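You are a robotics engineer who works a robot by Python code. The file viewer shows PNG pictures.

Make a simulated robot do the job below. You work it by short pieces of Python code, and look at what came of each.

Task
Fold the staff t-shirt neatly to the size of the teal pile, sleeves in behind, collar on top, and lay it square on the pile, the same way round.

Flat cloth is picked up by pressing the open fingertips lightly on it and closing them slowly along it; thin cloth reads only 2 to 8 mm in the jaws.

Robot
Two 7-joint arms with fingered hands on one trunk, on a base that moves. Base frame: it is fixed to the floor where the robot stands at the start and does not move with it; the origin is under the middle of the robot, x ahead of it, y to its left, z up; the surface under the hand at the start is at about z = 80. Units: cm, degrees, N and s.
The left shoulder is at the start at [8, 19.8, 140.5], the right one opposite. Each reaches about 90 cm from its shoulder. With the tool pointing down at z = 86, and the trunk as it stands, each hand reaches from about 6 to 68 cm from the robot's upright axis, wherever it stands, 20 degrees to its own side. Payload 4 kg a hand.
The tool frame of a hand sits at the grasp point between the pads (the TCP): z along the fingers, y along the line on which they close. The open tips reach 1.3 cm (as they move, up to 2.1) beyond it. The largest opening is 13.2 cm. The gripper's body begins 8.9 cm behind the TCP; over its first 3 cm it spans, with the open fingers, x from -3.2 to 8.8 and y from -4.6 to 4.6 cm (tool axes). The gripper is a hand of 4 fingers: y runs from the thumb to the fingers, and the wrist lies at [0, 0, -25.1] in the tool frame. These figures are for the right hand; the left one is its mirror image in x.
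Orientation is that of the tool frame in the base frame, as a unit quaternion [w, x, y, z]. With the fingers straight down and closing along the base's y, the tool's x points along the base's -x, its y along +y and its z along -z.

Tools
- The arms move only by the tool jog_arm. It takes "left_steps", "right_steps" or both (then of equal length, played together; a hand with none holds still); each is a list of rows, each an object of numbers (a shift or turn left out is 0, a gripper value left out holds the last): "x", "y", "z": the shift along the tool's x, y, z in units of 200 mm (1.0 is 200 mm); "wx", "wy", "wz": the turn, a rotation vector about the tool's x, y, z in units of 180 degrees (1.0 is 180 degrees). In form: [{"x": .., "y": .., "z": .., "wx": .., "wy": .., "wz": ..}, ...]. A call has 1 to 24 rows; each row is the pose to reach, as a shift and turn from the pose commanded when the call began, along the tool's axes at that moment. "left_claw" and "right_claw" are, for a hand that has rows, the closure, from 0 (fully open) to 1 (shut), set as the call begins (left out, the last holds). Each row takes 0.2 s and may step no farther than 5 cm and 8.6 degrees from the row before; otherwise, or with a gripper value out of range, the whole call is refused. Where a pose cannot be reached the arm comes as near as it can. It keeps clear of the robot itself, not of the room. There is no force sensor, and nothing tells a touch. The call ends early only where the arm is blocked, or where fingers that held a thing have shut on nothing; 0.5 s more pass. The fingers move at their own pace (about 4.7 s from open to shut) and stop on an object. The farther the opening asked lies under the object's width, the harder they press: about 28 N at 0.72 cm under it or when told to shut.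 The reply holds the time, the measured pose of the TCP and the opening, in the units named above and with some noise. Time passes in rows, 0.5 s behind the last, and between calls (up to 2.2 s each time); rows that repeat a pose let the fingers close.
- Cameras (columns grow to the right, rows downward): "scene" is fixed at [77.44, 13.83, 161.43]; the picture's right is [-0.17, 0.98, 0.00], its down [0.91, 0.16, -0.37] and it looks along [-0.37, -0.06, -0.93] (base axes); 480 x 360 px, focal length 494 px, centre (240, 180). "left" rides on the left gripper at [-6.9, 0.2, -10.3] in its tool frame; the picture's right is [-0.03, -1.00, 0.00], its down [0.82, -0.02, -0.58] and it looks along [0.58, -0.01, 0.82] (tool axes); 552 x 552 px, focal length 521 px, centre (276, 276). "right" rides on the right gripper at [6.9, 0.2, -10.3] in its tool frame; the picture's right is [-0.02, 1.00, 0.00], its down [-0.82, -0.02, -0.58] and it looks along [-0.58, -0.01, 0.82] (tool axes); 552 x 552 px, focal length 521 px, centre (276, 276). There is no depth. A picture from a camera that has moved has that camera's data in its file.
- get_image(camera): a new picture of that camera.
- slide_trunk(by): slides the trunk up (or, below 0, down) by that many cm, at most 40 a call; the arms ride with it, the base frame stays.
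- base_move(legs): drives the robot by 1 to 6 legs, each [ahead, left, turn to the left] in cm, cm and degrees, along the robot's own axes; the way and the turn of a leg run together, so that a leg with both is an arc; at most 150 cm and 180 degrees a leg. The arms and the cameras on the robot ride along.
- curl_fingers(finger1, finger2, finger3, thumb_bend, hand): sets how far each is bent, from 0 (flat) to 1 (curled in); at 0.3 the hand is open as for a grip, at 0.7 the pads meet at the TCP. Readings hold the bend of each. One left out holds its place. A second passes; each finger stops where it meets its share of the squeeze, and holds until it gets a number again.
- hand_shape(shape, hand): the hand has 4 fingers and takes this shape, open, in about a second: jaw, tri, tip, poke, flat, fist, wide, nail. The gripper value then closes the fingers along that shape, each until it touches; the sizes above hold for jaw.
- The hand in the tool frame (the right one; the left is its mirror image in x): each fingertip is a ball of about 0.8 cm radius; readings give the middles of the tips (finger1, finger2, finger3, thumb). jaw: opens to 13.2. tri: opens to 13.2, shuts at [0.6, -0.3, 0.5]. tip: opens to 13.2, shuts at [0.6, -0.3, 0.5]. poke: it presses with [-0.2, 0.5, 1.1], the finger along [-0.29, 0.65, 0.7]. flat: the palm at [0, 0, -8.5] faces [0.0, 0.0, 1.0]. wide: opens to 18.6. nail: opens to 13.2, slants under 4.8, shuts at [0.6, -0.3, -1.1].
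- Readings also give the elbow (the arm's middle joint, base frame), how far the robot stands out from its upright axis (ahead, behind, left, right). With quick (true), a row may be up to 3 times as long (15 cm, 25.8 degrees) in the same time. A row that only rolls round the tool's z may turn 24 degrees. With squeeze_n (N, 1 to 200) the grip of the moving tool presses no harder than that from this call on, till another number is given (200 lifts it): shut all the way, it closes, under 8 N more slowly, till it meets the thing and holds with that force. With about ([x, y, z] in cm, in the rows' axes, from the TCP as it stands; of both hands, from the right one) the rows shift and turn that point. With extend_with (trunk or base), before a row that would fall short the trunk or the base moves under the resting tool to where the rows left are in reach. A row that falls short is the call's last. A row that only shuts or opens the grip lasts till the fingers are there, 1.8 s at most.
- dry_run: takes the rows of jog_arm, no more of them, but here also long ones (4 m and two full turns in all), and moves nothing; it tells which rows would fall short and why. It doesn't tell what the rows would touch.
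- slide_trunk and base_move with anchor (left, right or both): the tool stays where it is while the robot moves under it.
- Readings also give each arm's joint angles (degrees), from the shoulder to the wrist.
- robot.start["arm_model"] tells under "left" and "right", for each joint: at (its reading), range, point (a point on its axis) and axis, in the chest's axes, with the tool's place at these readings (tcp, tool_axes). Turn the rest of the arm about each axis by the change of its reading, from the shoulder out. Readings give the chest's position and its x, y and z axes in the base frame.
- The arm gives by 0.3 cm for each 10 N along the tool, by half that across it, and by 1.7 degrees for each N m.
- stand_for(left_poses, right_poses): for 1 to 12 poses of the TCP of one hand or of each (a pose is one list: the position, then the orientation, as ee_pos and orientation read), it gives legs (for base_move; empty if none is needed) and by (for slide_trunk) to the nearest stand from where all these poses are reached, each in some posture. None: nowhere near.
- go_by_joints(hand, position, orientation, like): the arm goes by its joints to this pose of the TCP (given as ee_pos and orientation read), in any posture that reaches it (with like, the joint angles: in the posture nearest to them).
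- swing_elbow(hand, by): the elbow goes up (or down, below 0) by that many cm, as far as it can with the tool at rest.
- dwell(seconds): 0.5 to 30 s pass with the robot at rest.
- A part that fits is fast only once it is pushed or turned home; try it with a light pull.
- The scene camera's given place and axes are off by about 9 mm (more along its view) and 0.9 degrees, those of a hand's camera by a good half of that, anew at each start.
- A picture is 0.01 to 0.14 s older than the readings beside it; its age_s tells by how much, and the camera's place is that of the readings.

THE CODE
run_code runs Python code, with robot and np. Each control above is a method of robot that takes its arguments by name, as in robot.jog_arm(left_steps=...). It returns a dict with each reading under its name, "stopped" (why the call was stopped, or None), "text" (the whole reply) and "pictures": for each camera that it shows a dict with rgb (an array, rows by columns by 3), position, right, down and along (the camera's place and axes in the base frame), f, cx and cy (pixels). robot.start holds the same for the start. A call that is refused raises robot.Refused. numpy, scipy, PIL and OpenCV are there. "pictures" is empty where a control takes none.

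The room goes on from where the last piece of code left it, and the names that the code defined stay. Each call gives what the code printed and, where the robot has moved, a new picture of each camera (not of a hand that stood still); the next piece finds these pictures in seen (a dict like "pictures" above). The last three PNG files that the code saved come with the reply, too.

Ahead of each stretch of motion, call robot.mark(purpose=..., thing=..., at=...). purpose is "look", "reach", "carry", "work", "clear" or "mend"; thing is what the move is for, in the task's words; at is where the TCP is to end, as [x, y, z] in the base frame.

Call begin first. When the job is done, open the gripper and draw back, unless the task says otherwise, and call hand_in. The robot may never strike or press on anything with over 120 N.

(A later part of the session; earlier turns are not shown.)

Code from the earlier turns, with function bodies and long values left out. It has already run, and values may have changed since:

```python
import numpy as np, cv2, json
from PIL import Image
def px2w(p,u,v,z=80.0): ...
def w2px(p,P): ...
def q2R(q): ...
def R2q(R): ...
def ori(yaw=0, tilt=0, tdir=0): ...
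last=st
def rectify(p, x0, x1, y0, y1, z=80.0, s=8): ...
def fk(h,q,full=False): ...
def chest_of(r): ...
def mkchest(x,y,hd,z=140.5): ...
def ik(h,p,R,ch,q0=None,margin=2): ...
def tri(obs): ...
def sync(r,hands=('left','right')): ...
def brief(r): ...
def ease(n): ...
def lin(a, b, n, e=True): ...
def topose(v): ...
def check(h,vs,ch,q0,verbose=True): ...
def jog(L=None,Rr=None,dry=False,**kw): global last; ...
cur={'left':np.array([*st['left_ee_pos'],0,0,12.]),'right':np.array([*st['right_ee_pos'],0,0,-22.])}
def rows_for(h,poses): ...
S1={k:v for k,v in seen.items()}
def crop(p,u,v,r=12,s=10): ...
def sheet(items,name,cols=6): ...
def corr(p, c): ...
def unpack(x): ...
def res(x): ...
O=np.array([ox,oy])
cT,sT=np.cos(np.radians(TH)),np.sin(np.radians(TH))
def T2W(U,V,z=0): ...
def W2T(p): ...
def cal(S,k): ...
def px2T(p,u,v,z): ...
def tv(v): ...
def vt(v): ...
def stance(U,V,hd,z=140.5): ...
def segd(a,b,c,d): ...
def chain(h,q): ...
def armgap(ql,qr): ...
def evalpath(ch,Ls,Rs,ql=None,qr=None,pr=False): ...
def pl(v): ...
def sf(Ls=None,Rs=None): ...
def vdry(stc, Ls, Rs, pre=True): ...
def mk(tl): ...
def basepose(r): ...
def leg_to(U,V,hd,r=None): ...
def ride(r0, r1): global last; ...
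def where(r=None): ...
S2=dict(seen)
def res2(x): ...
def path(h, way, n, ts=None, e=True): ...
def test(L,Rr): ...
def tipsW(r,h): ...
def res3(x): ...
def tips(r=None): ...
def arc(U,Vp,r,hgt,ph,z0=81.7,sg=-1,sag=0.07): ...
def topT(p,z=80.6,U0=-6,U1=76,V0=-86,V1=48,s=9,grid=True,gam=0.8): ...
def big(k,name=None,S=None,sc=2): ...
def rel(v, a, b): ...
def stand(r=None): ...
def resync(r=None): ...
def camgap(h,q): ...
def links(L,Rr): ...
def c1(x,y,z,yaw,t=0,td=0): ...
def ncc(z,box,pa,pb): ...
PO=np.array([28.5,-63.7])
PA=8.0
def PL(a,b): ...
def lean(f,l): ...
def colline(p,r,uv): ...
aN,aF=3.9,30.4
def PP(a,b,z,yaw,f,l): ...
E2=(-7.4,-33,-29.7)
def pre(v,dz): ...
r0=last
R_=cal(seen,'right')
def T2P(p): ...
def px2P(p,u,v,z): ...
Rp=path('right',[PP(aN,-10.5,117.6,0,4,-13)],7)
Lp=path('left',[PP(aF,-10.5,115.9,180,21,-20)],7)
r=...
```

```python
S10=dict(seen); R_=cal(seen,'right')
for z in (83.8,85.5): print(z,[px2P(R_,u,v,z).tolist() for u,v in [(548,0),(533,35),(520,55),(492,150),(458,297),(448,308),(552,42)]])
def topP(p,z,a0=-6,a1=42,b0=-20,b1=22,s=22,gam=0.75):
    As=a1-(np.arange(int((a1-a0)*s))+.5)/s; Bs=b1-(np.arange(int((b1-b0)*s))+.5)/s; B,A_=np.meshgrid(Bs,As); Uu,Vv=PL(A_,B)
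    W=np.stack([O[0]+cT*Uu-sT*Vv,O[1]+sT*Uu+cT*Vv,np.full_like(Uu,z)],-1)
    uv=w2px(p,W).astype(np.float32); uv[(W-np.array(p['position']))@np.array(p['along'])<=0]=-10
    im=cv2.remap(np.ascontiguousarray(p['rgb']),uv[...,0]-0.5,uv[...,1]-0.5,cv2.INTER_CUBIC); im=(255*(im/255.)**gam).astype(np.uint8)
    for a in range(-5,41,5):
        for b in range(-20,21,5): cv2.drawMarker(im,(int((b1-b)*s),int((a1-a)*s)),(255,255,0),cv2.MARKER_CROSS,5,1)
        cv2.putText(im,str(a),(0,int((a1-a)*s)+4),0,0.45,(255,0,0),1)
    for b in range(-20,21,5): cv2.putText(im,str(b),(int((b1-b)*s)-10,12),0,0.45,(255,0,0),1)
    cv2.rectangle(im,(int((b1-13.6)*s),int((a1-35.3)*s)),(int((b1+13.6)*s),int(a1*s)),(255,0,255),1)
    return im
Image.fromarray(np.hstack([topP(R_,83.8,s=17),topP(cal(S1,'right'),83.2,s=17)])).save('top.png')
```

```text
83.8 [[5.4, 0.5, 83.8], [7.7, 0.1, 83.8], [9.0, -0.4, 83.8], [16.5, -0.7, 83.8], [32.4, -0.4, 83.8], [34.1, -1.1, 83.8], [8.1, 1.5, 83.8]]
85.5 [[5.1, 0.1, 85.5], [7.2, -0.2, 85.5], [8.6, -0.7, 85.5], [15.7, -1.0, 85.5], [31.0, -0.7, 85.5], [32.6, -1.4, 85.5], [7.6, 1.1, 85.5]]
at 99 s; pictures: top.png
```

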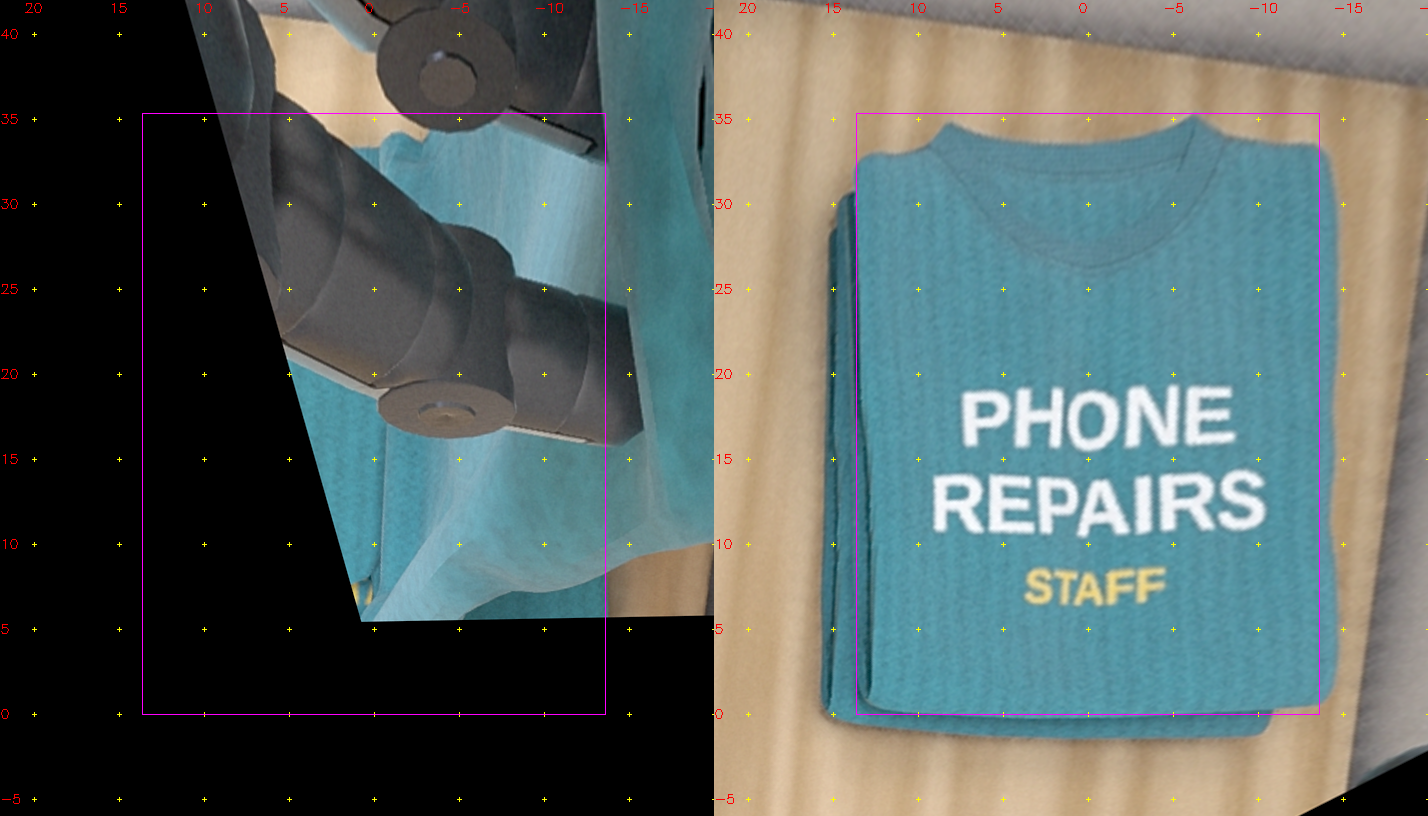

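```python
Rp=path('right',[PP(aN-0.2,-13,117.2,0,1,-14),PP(aN-0.3,-14.2,113,0,-3,-15),PP(aN-0.3,-14.7,107.8,0,-8,-15)],13,ts=[0.3,0.62,1])
Lp=path('left',[PP(aF,-13,115.5,180,22,-21),PP(aF,-14.2,111.3,180,23,-21),PP(aF,-14.7,106.1,180,23,-21)],13,ts=[0.3,0.62,1])
if test(Lp,Rp):
    r=jog(Lp,Rp)
    if r['stopped']: resync()
    where(); G={'right':robot.get_image(camera='right')['pictures']['right']}; big('right',S=G,sc=2.4)
    Image.fromarray(topP(cal(G,'right'),83.9,s=24)).save('top.png')
```

```text
left max step 1.61 0.4; right max step 1.61 1.3; ik 0.0 0.0 gap 13.4
every row is in reach
t 102.4 stand [ -7.8 -34. ] -29.4 z 139.62 stopped None
left [ 60.57 -74.04 106.17] cmd [ 60.65 -74.03 106.1  188.    31.14 -34.4 ] oerr 0.3 w 0.4 q [-18.7, 61.8, -2.8, 41.2, 148.8, 82.9, 122.9]
right [ 34.12 -77.67 107.85] cmd [  34.11  -77.76  107.8     8.     17.   -110.07] oerr 0.2 w 0.0 q [-11.2, 10.0, 70.7, 31.5, 103.8, 145.0, -0.8]
at 103 s; pictures: scene, right, left, right_big.png, top.png
```

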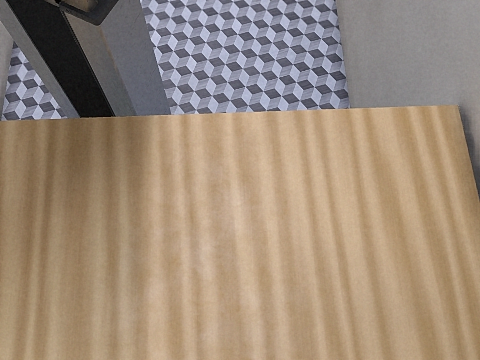

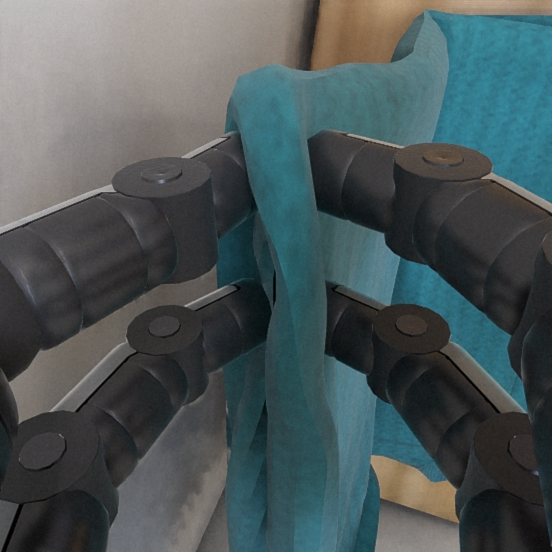

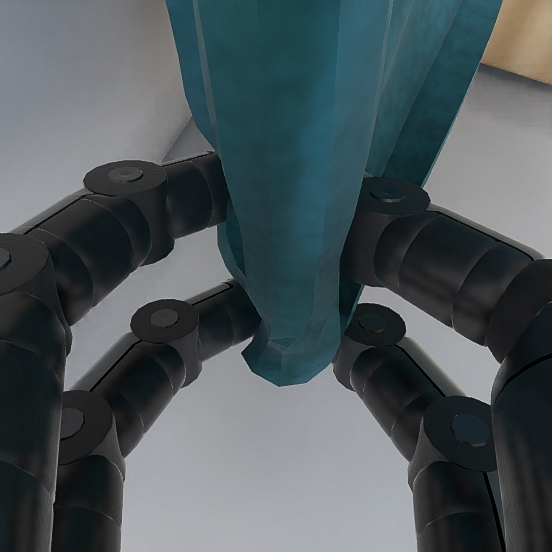

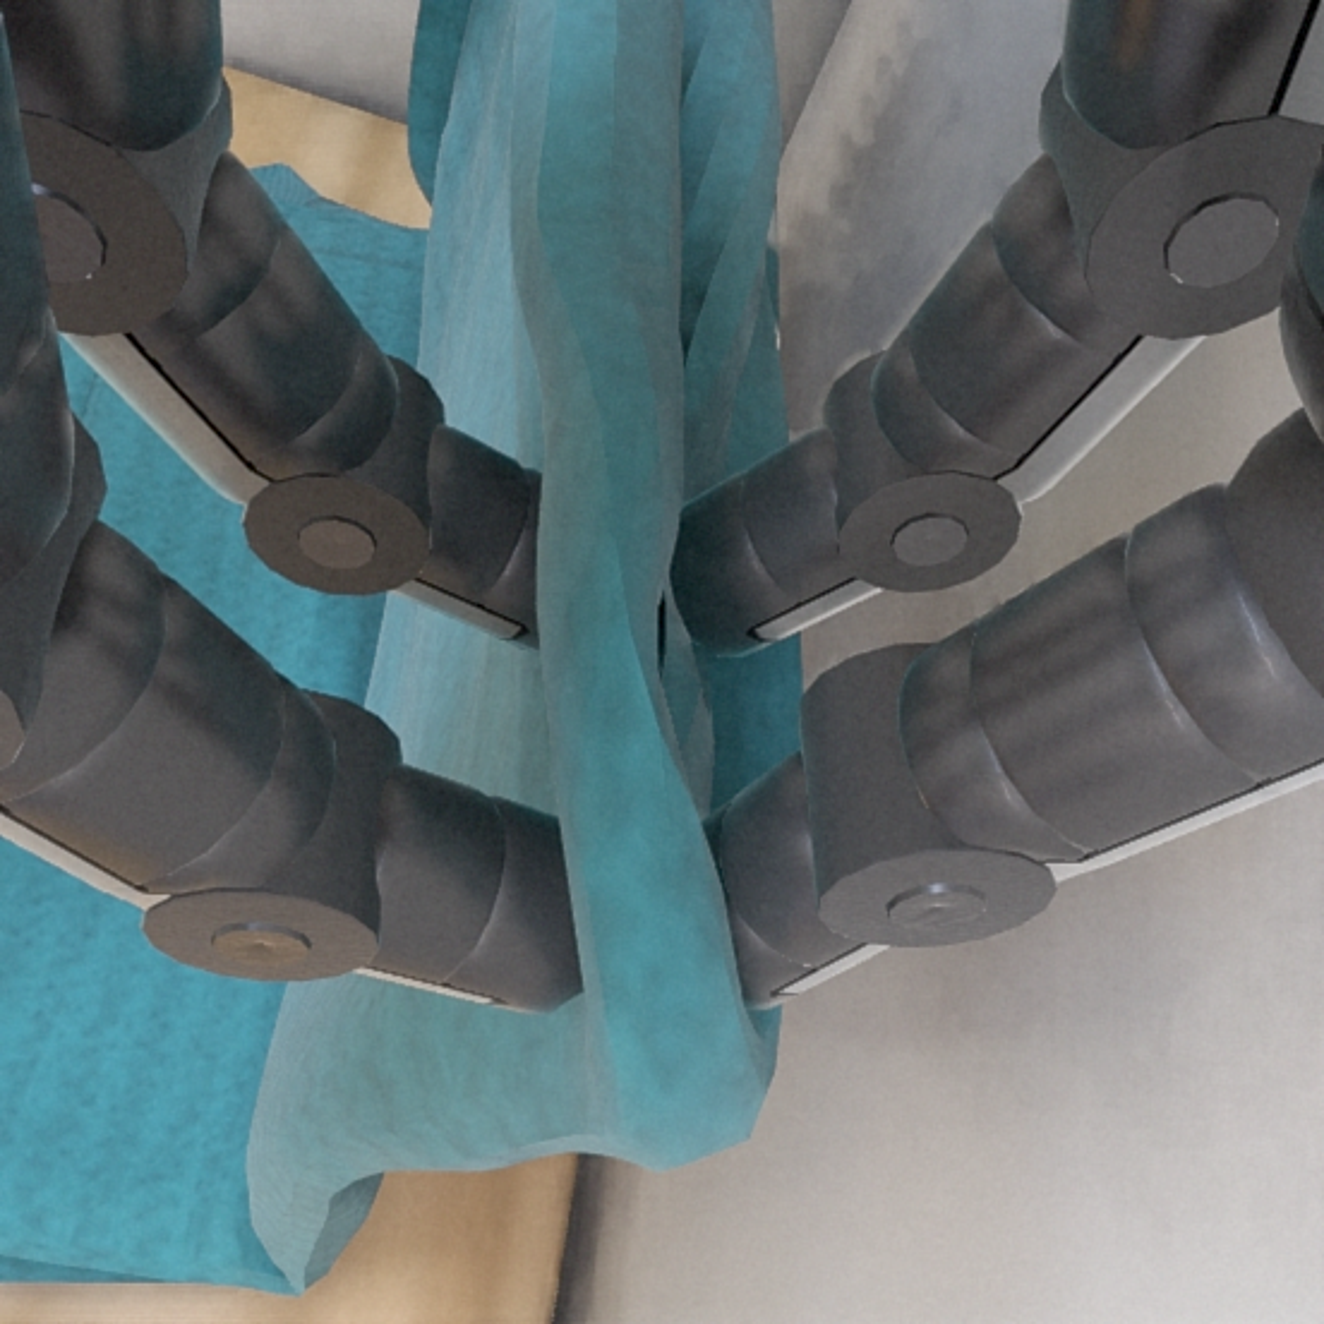

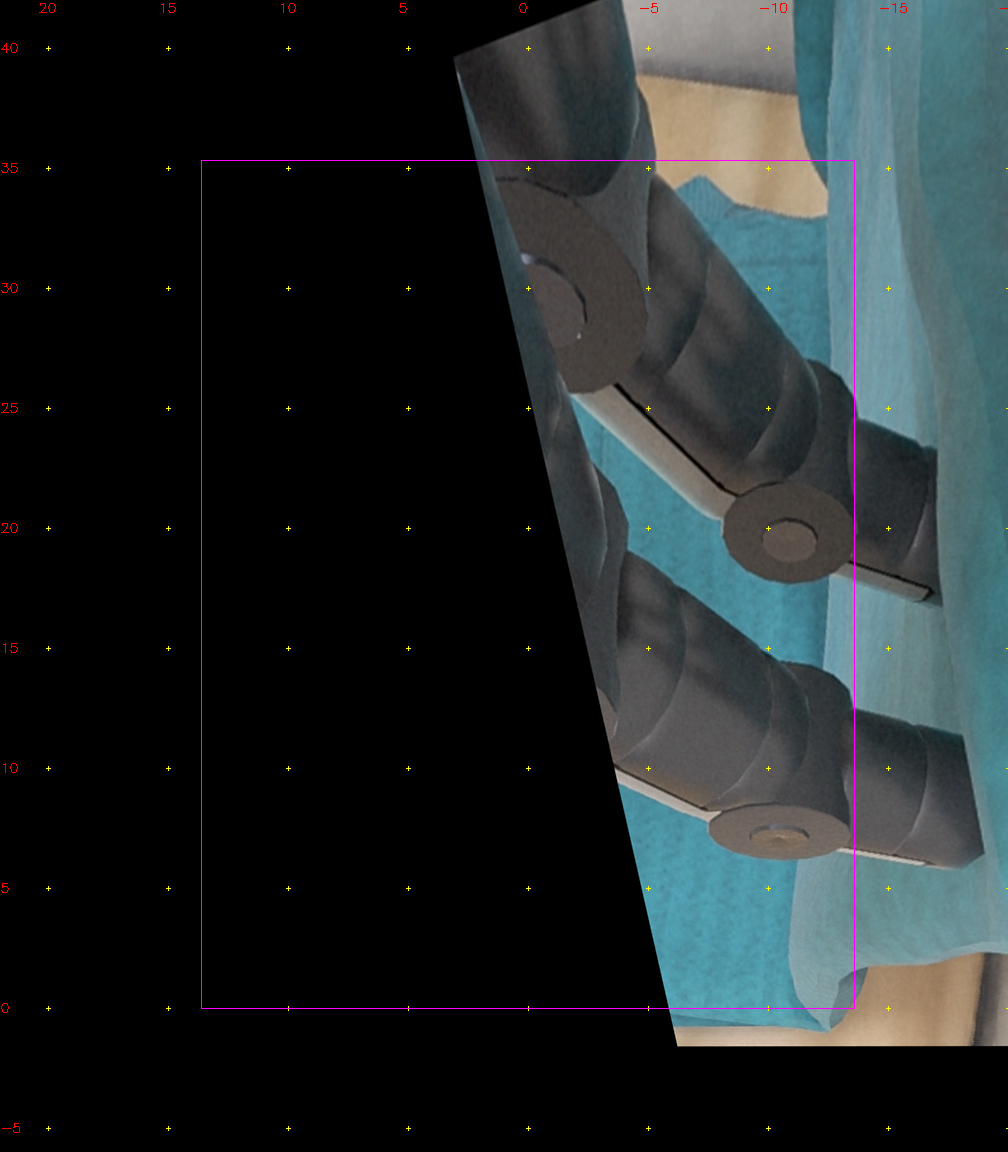

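```python
robot.mark(purpose='work',thing='roll the front of the staff t-shirt down over its sleeves onto the teal pile',at=T2W(*PL(3.7,8.6),87.3).round(1).tolist())
Rp=path('right',[PP(aN-0.3,-8.5,103.2,0,-5,-15),PP(aN-0.3,-1.5,97.2,0,-1,-15),PP(aN-0.3,4.5,91.5,0,2,-16),PP(aN-0.3,8.4,87.5,0,4,-17)],20,ts=[0.24,0.53,0.8,1])
Lp=path('left',[PP(aF,-8.9,101.7,180,19,-20),PP(aF,-2.4,96.2,180,15,-18),PP(aF,3.1,91.1,180,11,-16),PP(aF,6.7,87.5,180,8,-15)],20,ts=[0.24,0.53,0.8,1])
if test(Lp,Rp):
    r=jog(Lp,Rp)
    if r['stopped']: resync()
    where(); G={k:robot.get_image(camera=k)['pictures'][k] for k in ('left','right')}; big('right',S=G,sc=2); big('left',S=G,sc=2)
    Image.fromarray(np.hstack([topP(cal(G,'right'),84.5,s=17),topP(cal(G,'left'),84.5,s=17)])).save('top.png')
```

```text
left max step 1.81 1.0; right max step 1.97 0.9; ik 0.0 0.0 gap 13.6
every row is in reach
t 107.6 stand [ -7.9 -33.8] -29.4 z 139.62 stopped None
left [ 57.69 -52.63  87.54] cmd [ 57.67 -52.83  87.5  188.    17.   -53.93] oerr 0.2 w 0.4 q [-0.9, 32.0, 0.9, 61.0, 159.0, 93.3, 100.1]
right [ 30.95 -54.63  87.65] cmd [ 30.9  -54.88  87.5    8.    17.46 -68.76] oerr 0.2 w 0.0 q [-40.1, -10.9, 43.3, 65.9, 124.0, 116.1, 51.9]
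at 108 s; pictures: scene, right, left, right_big.png, left_big.png, top.png
```

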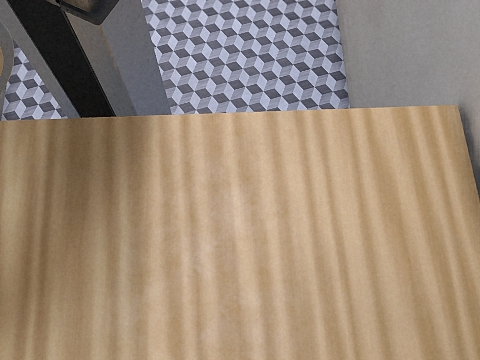

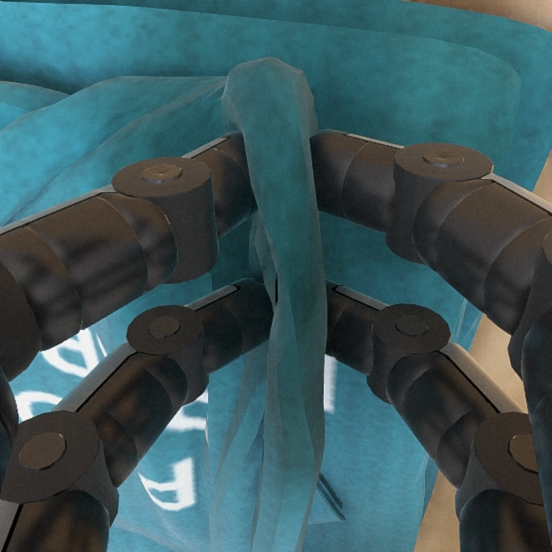

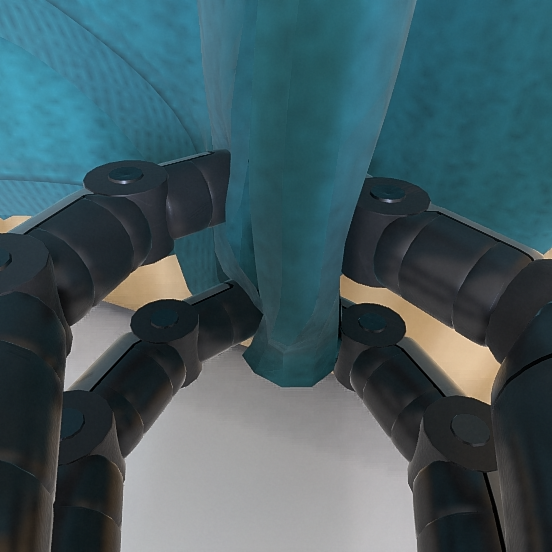

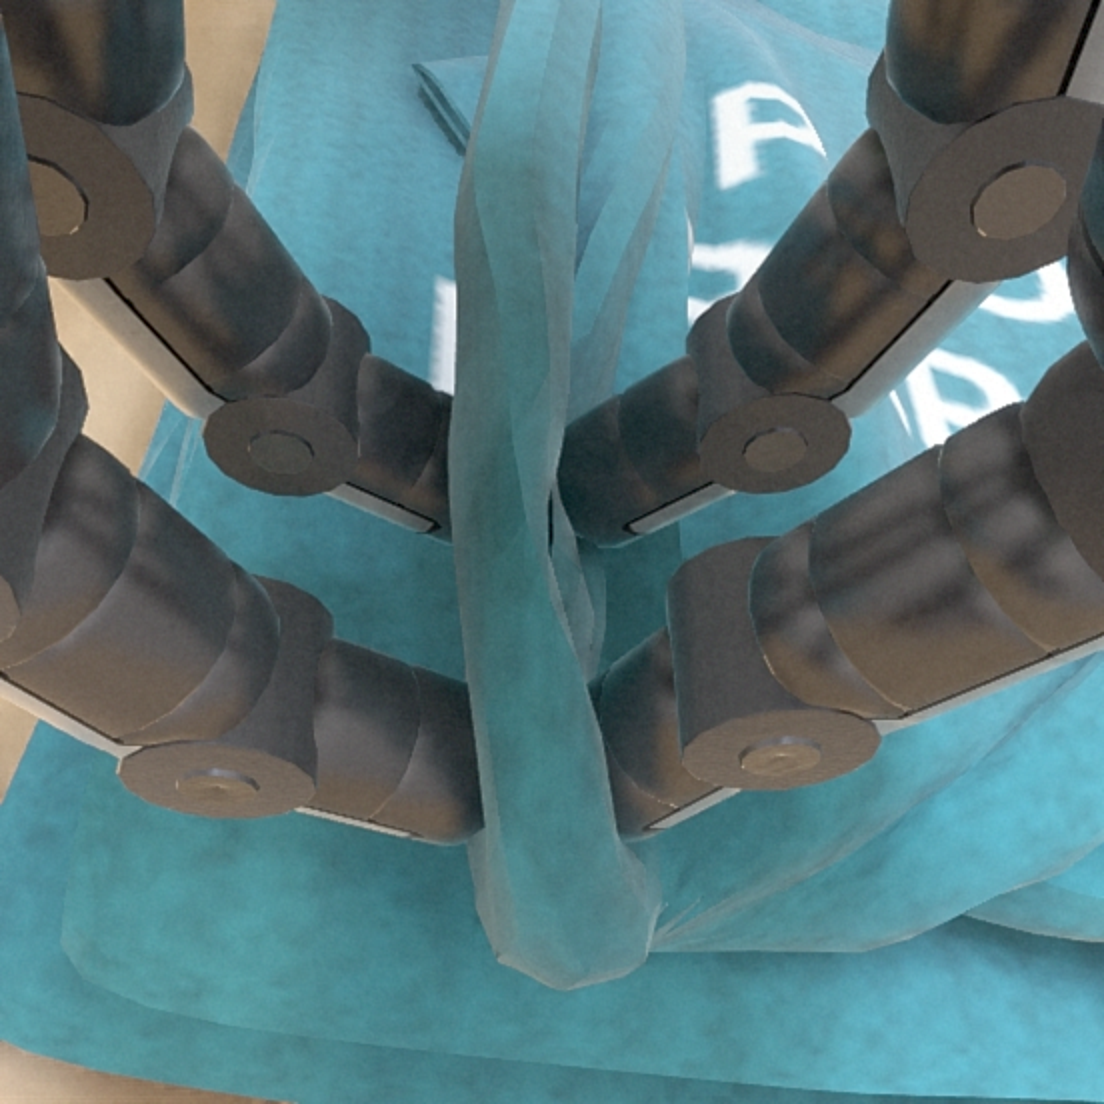

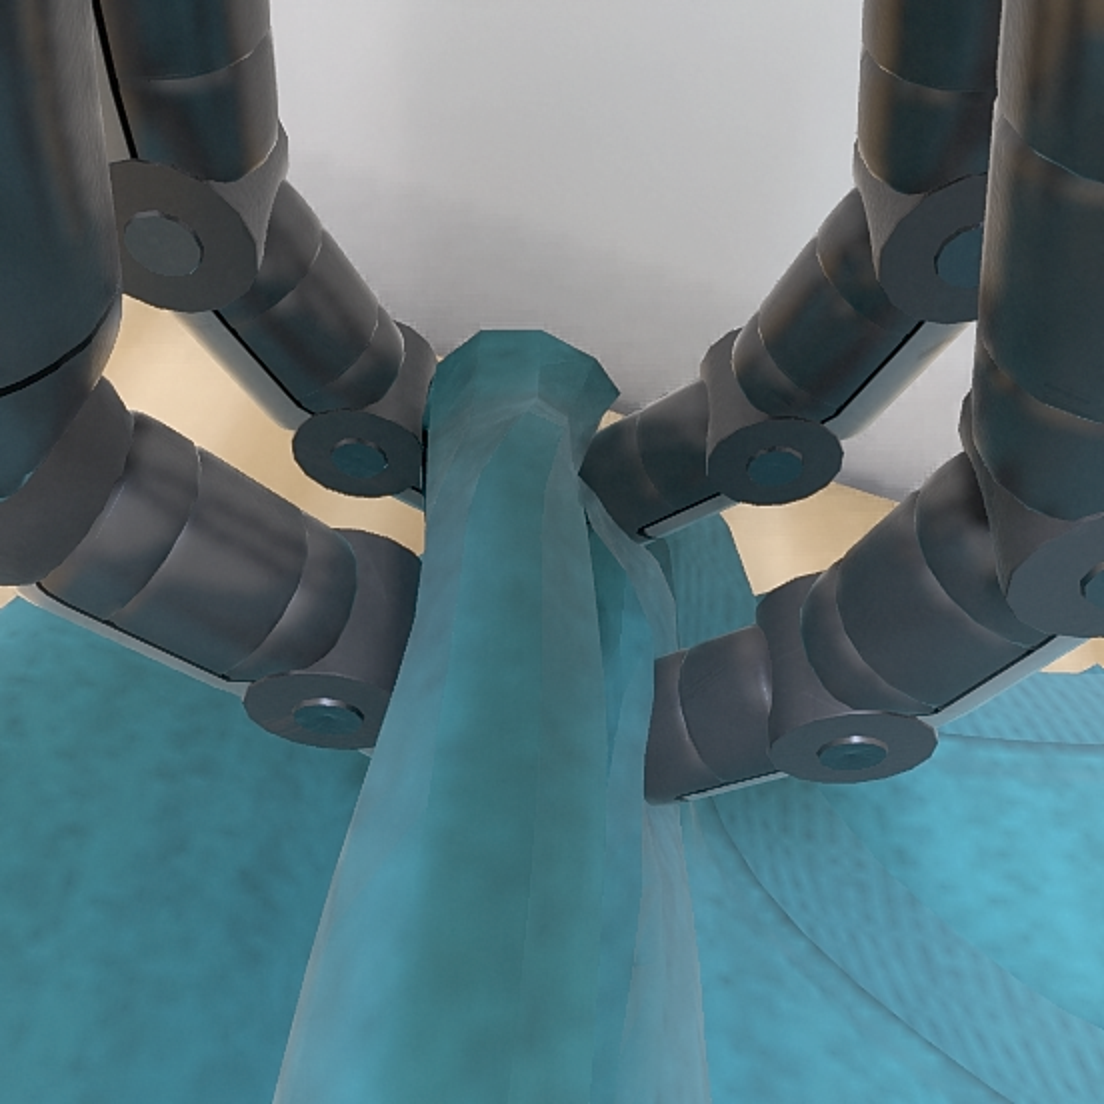

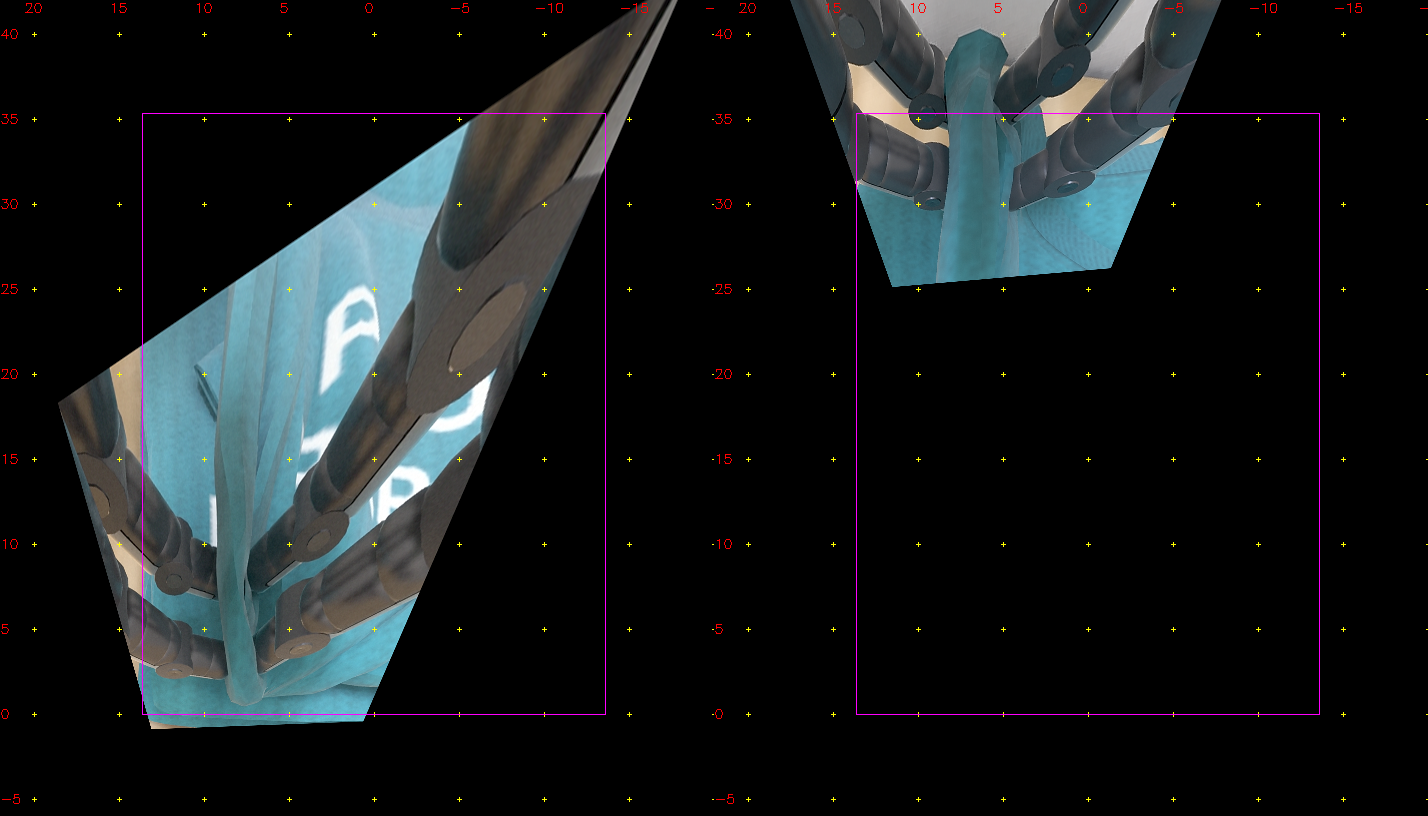

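```python
S11=dict(seen)
Rp=path('right',[PP(2.9,10.1,86.4,0,2,-17)],6)
Lp=path('left',[PP(30.7,8.4,86.4,180,7,-15)],6)
if test(Lp,Rp):
    r=jog(Lp,Rp)
    if r['stopped']: resync()
    where(); G={k:robot.get_image(camera=k)['pictures'][k] for k in ('left','right')}; big('right',S=G,sc=2); big('left',S=G,sc=2)
    Image.fromarray(np.hstack([topP(cal(G,'right'),84.8,s=17),topP(cal(G,'left'),84.8,s=17)])).save('top.png')
```

```text
left max step 0.42 0.2; right max step 0.44 0.4; ik 0.0 0.0 gap 13.3
every row is in reach
t 109.8 stand [ -8.  -33.8] -29.4 z 139.63 stopped None
left [ 57.65 -51.16  86.63] cmd [ 57.73 -51.11  86.4  188.    16.55 -56.98] oerr 0.5 w 0.4 q [0.9, 31.1, 0.7, 61.1, 160.4, 92.9, 98.3]
right [ 30.23 -53.23  86.71] cmd [ 29.97 -53.29  86.4    8.    17.12 -75.29] oerr 0.6 w 0.0 q [-42.5, -9.6, 42.2, 63.9, 122.9, 117.2, 53.8]
at 110 s; pictures: scene, right, left, right_big.png, left_big.png, top.png
```

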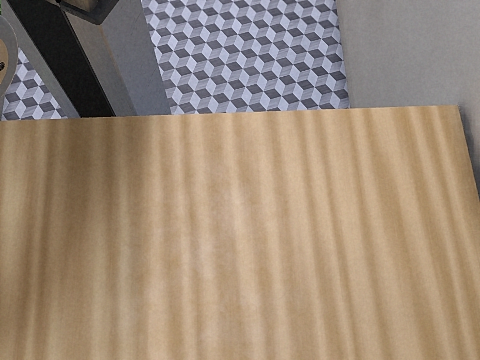

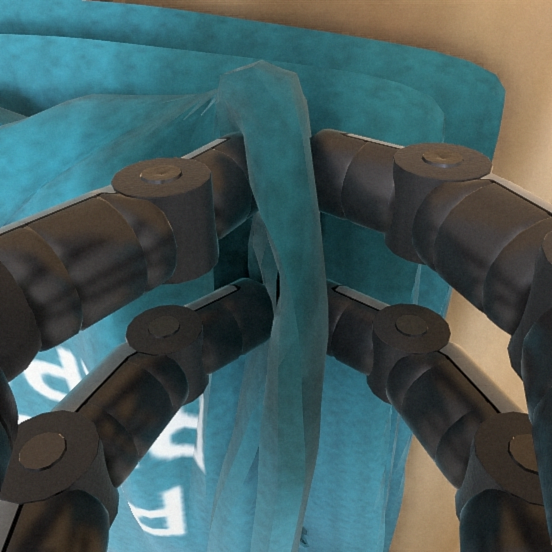

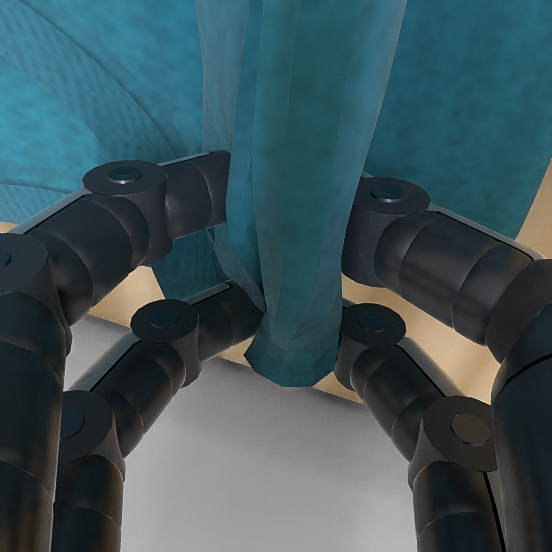

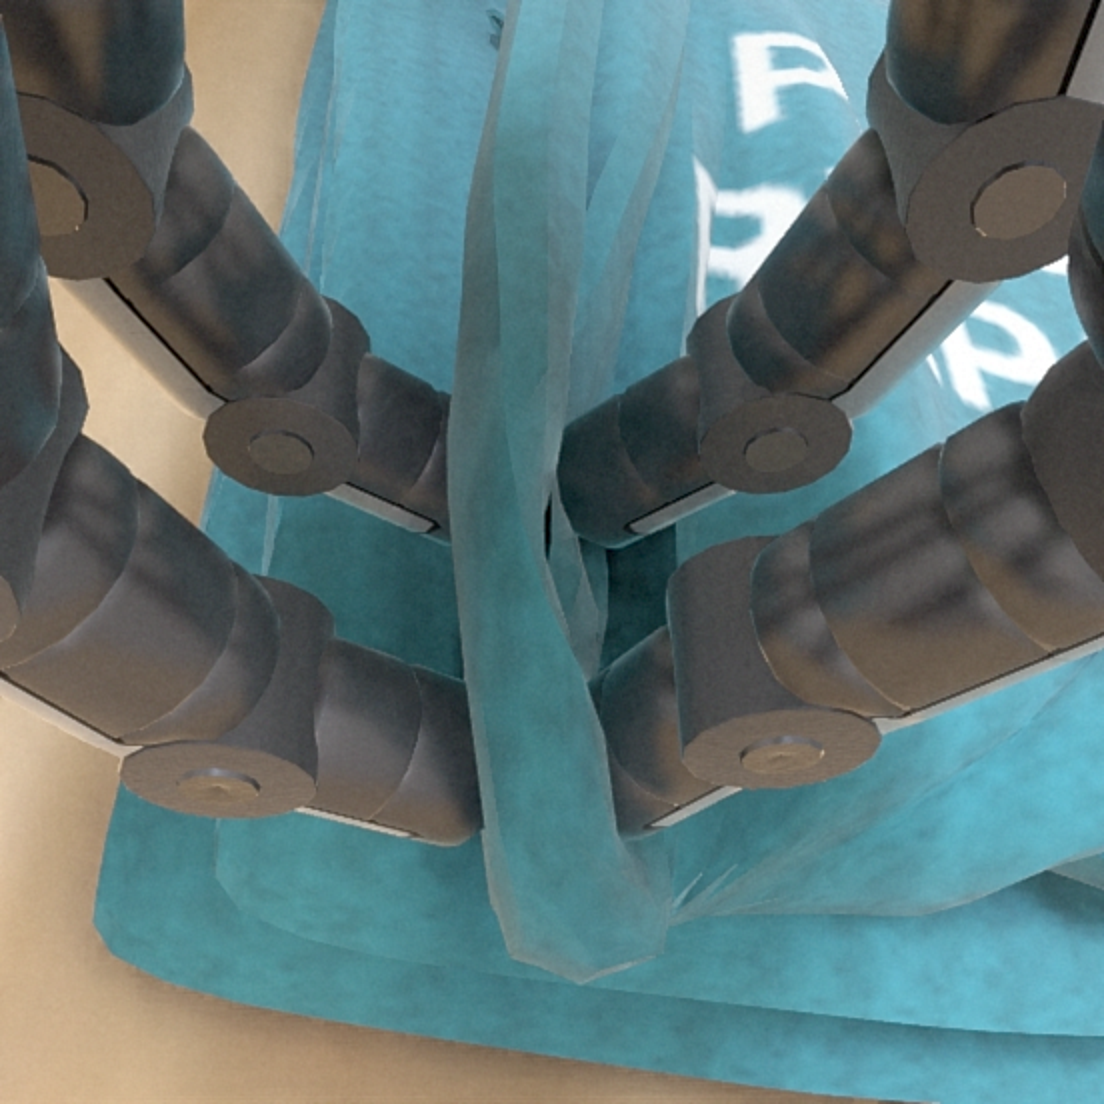

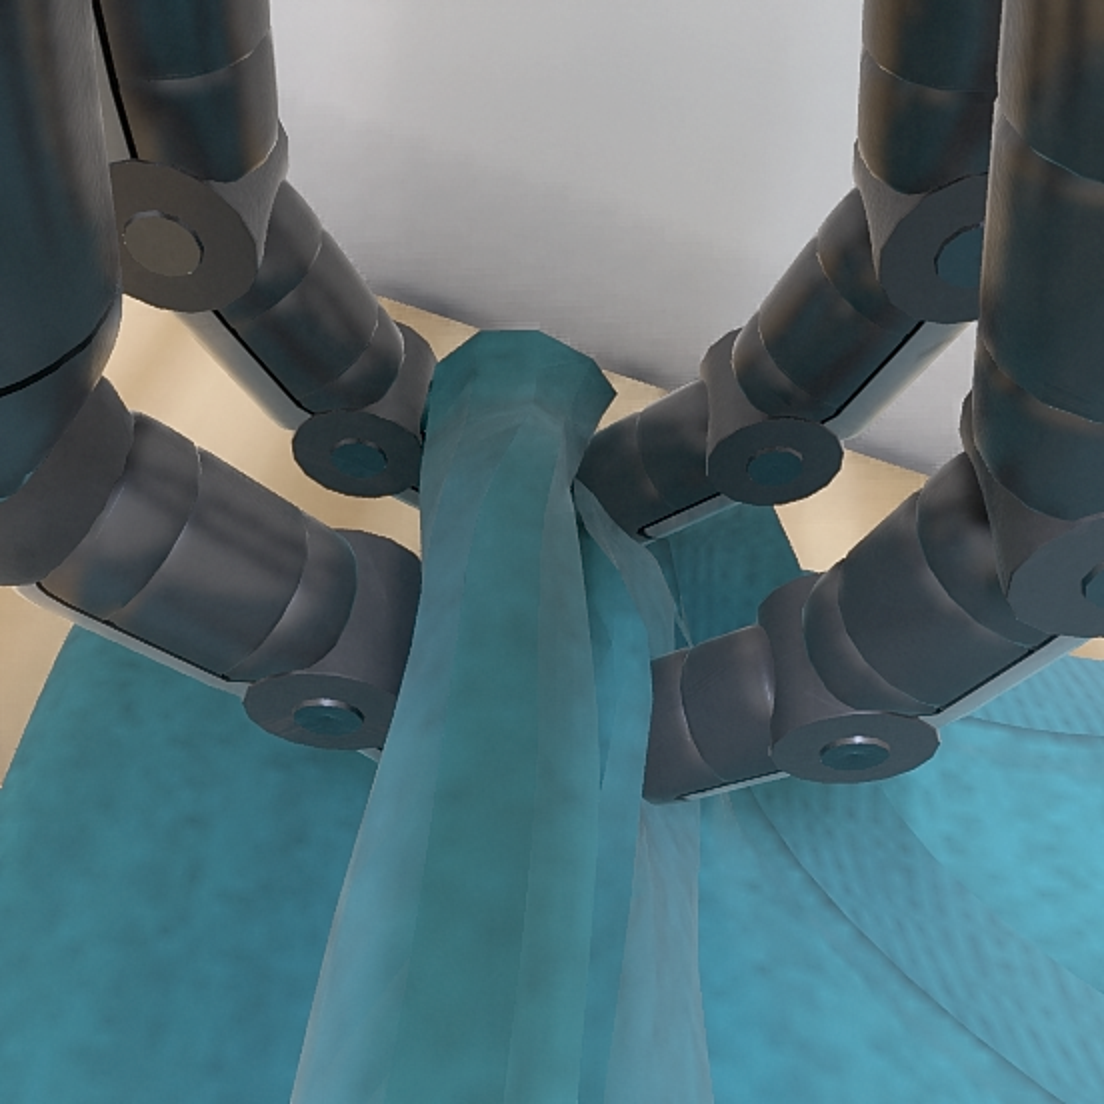

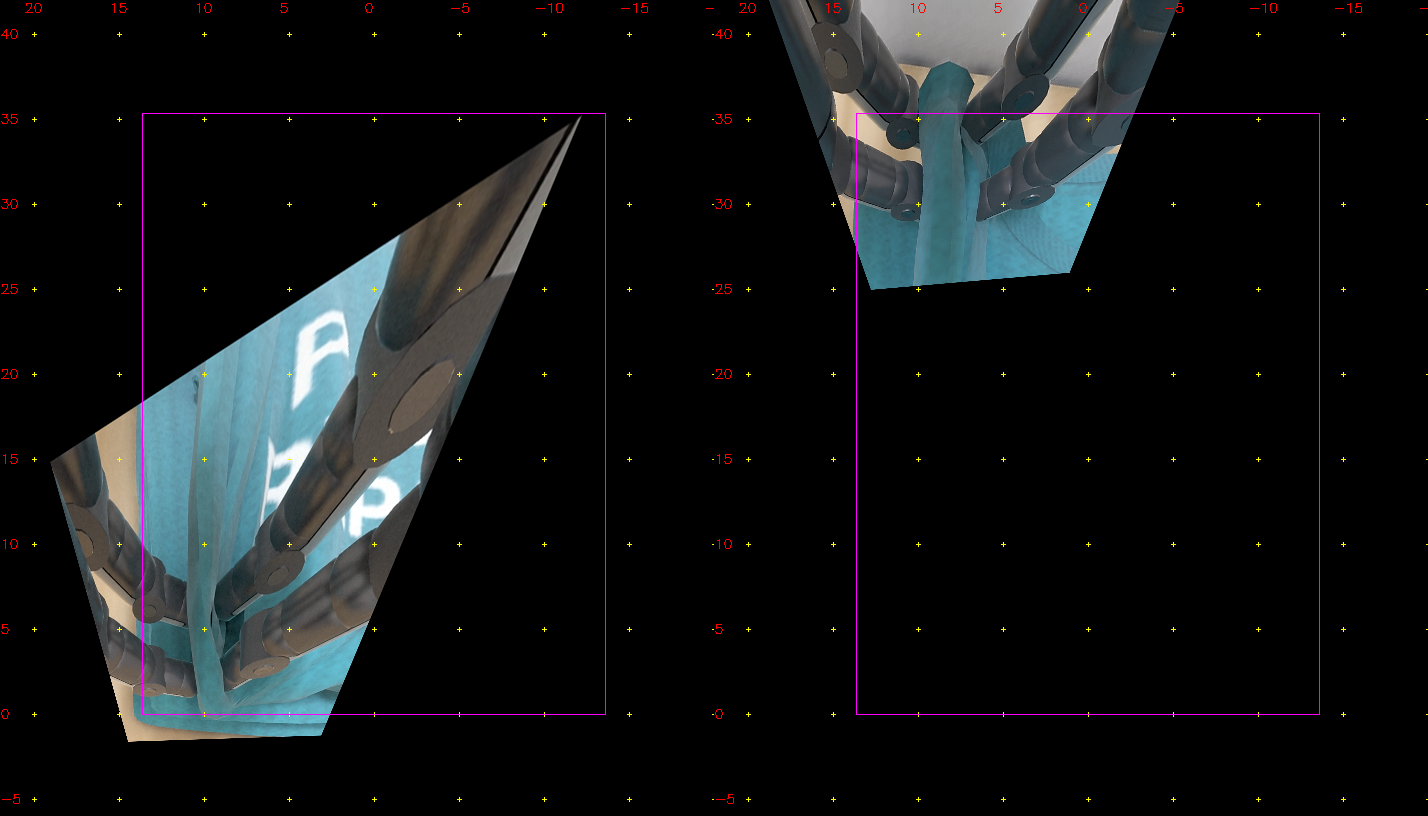

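```python
S12=dict(seen)
robot.mark(purpose='work',thing='let go and stroke the edge of the staff t-shirt out flat on the pile',at=T2W(*PL(3,17.3),86.4).round(1).tolist())
Rp=path('right',[PP(2.9,10.9,86.5,0,2,-9),PP(2.9,13.3,86.55,0,1,5),PP(2.9,17.3,86.35,0,1,8)],16,ts=[3/16,8/16,1],e=False)
Lp=path('left',[PP(30.7,9.2,86.5,180,6,-8),PP(30.7,11.9,86.55,180,4,5),PP(30.7,16.8,86.35,180,3,8)],16,ts=[3/16,8/16,1],e=False)
if test(Lp,Rp):
    r=jog(Lp,Rp,left_claw=0.7,right_claw=0.7)
    if r['stopped']: resync()
    where(); G={k:robot.get_image(camera=k)['pictures'][k] for k in ('left','right')}; big('right',S=G,sc=2); big('left',S=G,sc=2)
    Image.fromarray(np.hstack([topP(cal(G,'right'),84.5,s=17),topP(cal(G,'left'),84.5,s=17)])).save('top.png')
```

```text
left max step 0.65 3.2; right max step 0.53 3.5; ik 0.0 0.0 gap 13.8
every row is in reach
t 114.2 stand [ -7.9 -33.8] -29.4 z 139.62 stopped None
left [ 56.53 -42.77  86.34] cmd [ 56.56 -42.79  86.35 188.     8.54  77.44] oerr 0.3 w 1.64 q [0.6, 36.2, 2.2, 51.3, 135.3, 112.1, 90.2]
right [ 28.96 -46.01  86.36] cmd [ 28.96 -46.16  86.35   8.     8.06  90.87] oerr 0.4 w 3.97 q [-37.3, -8.6, 40.5, 66.2, 147.0, 119.7, 50.3]
at 114 s; pictures: scene, right, left, right_big.png, left_big.png, top.png
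```

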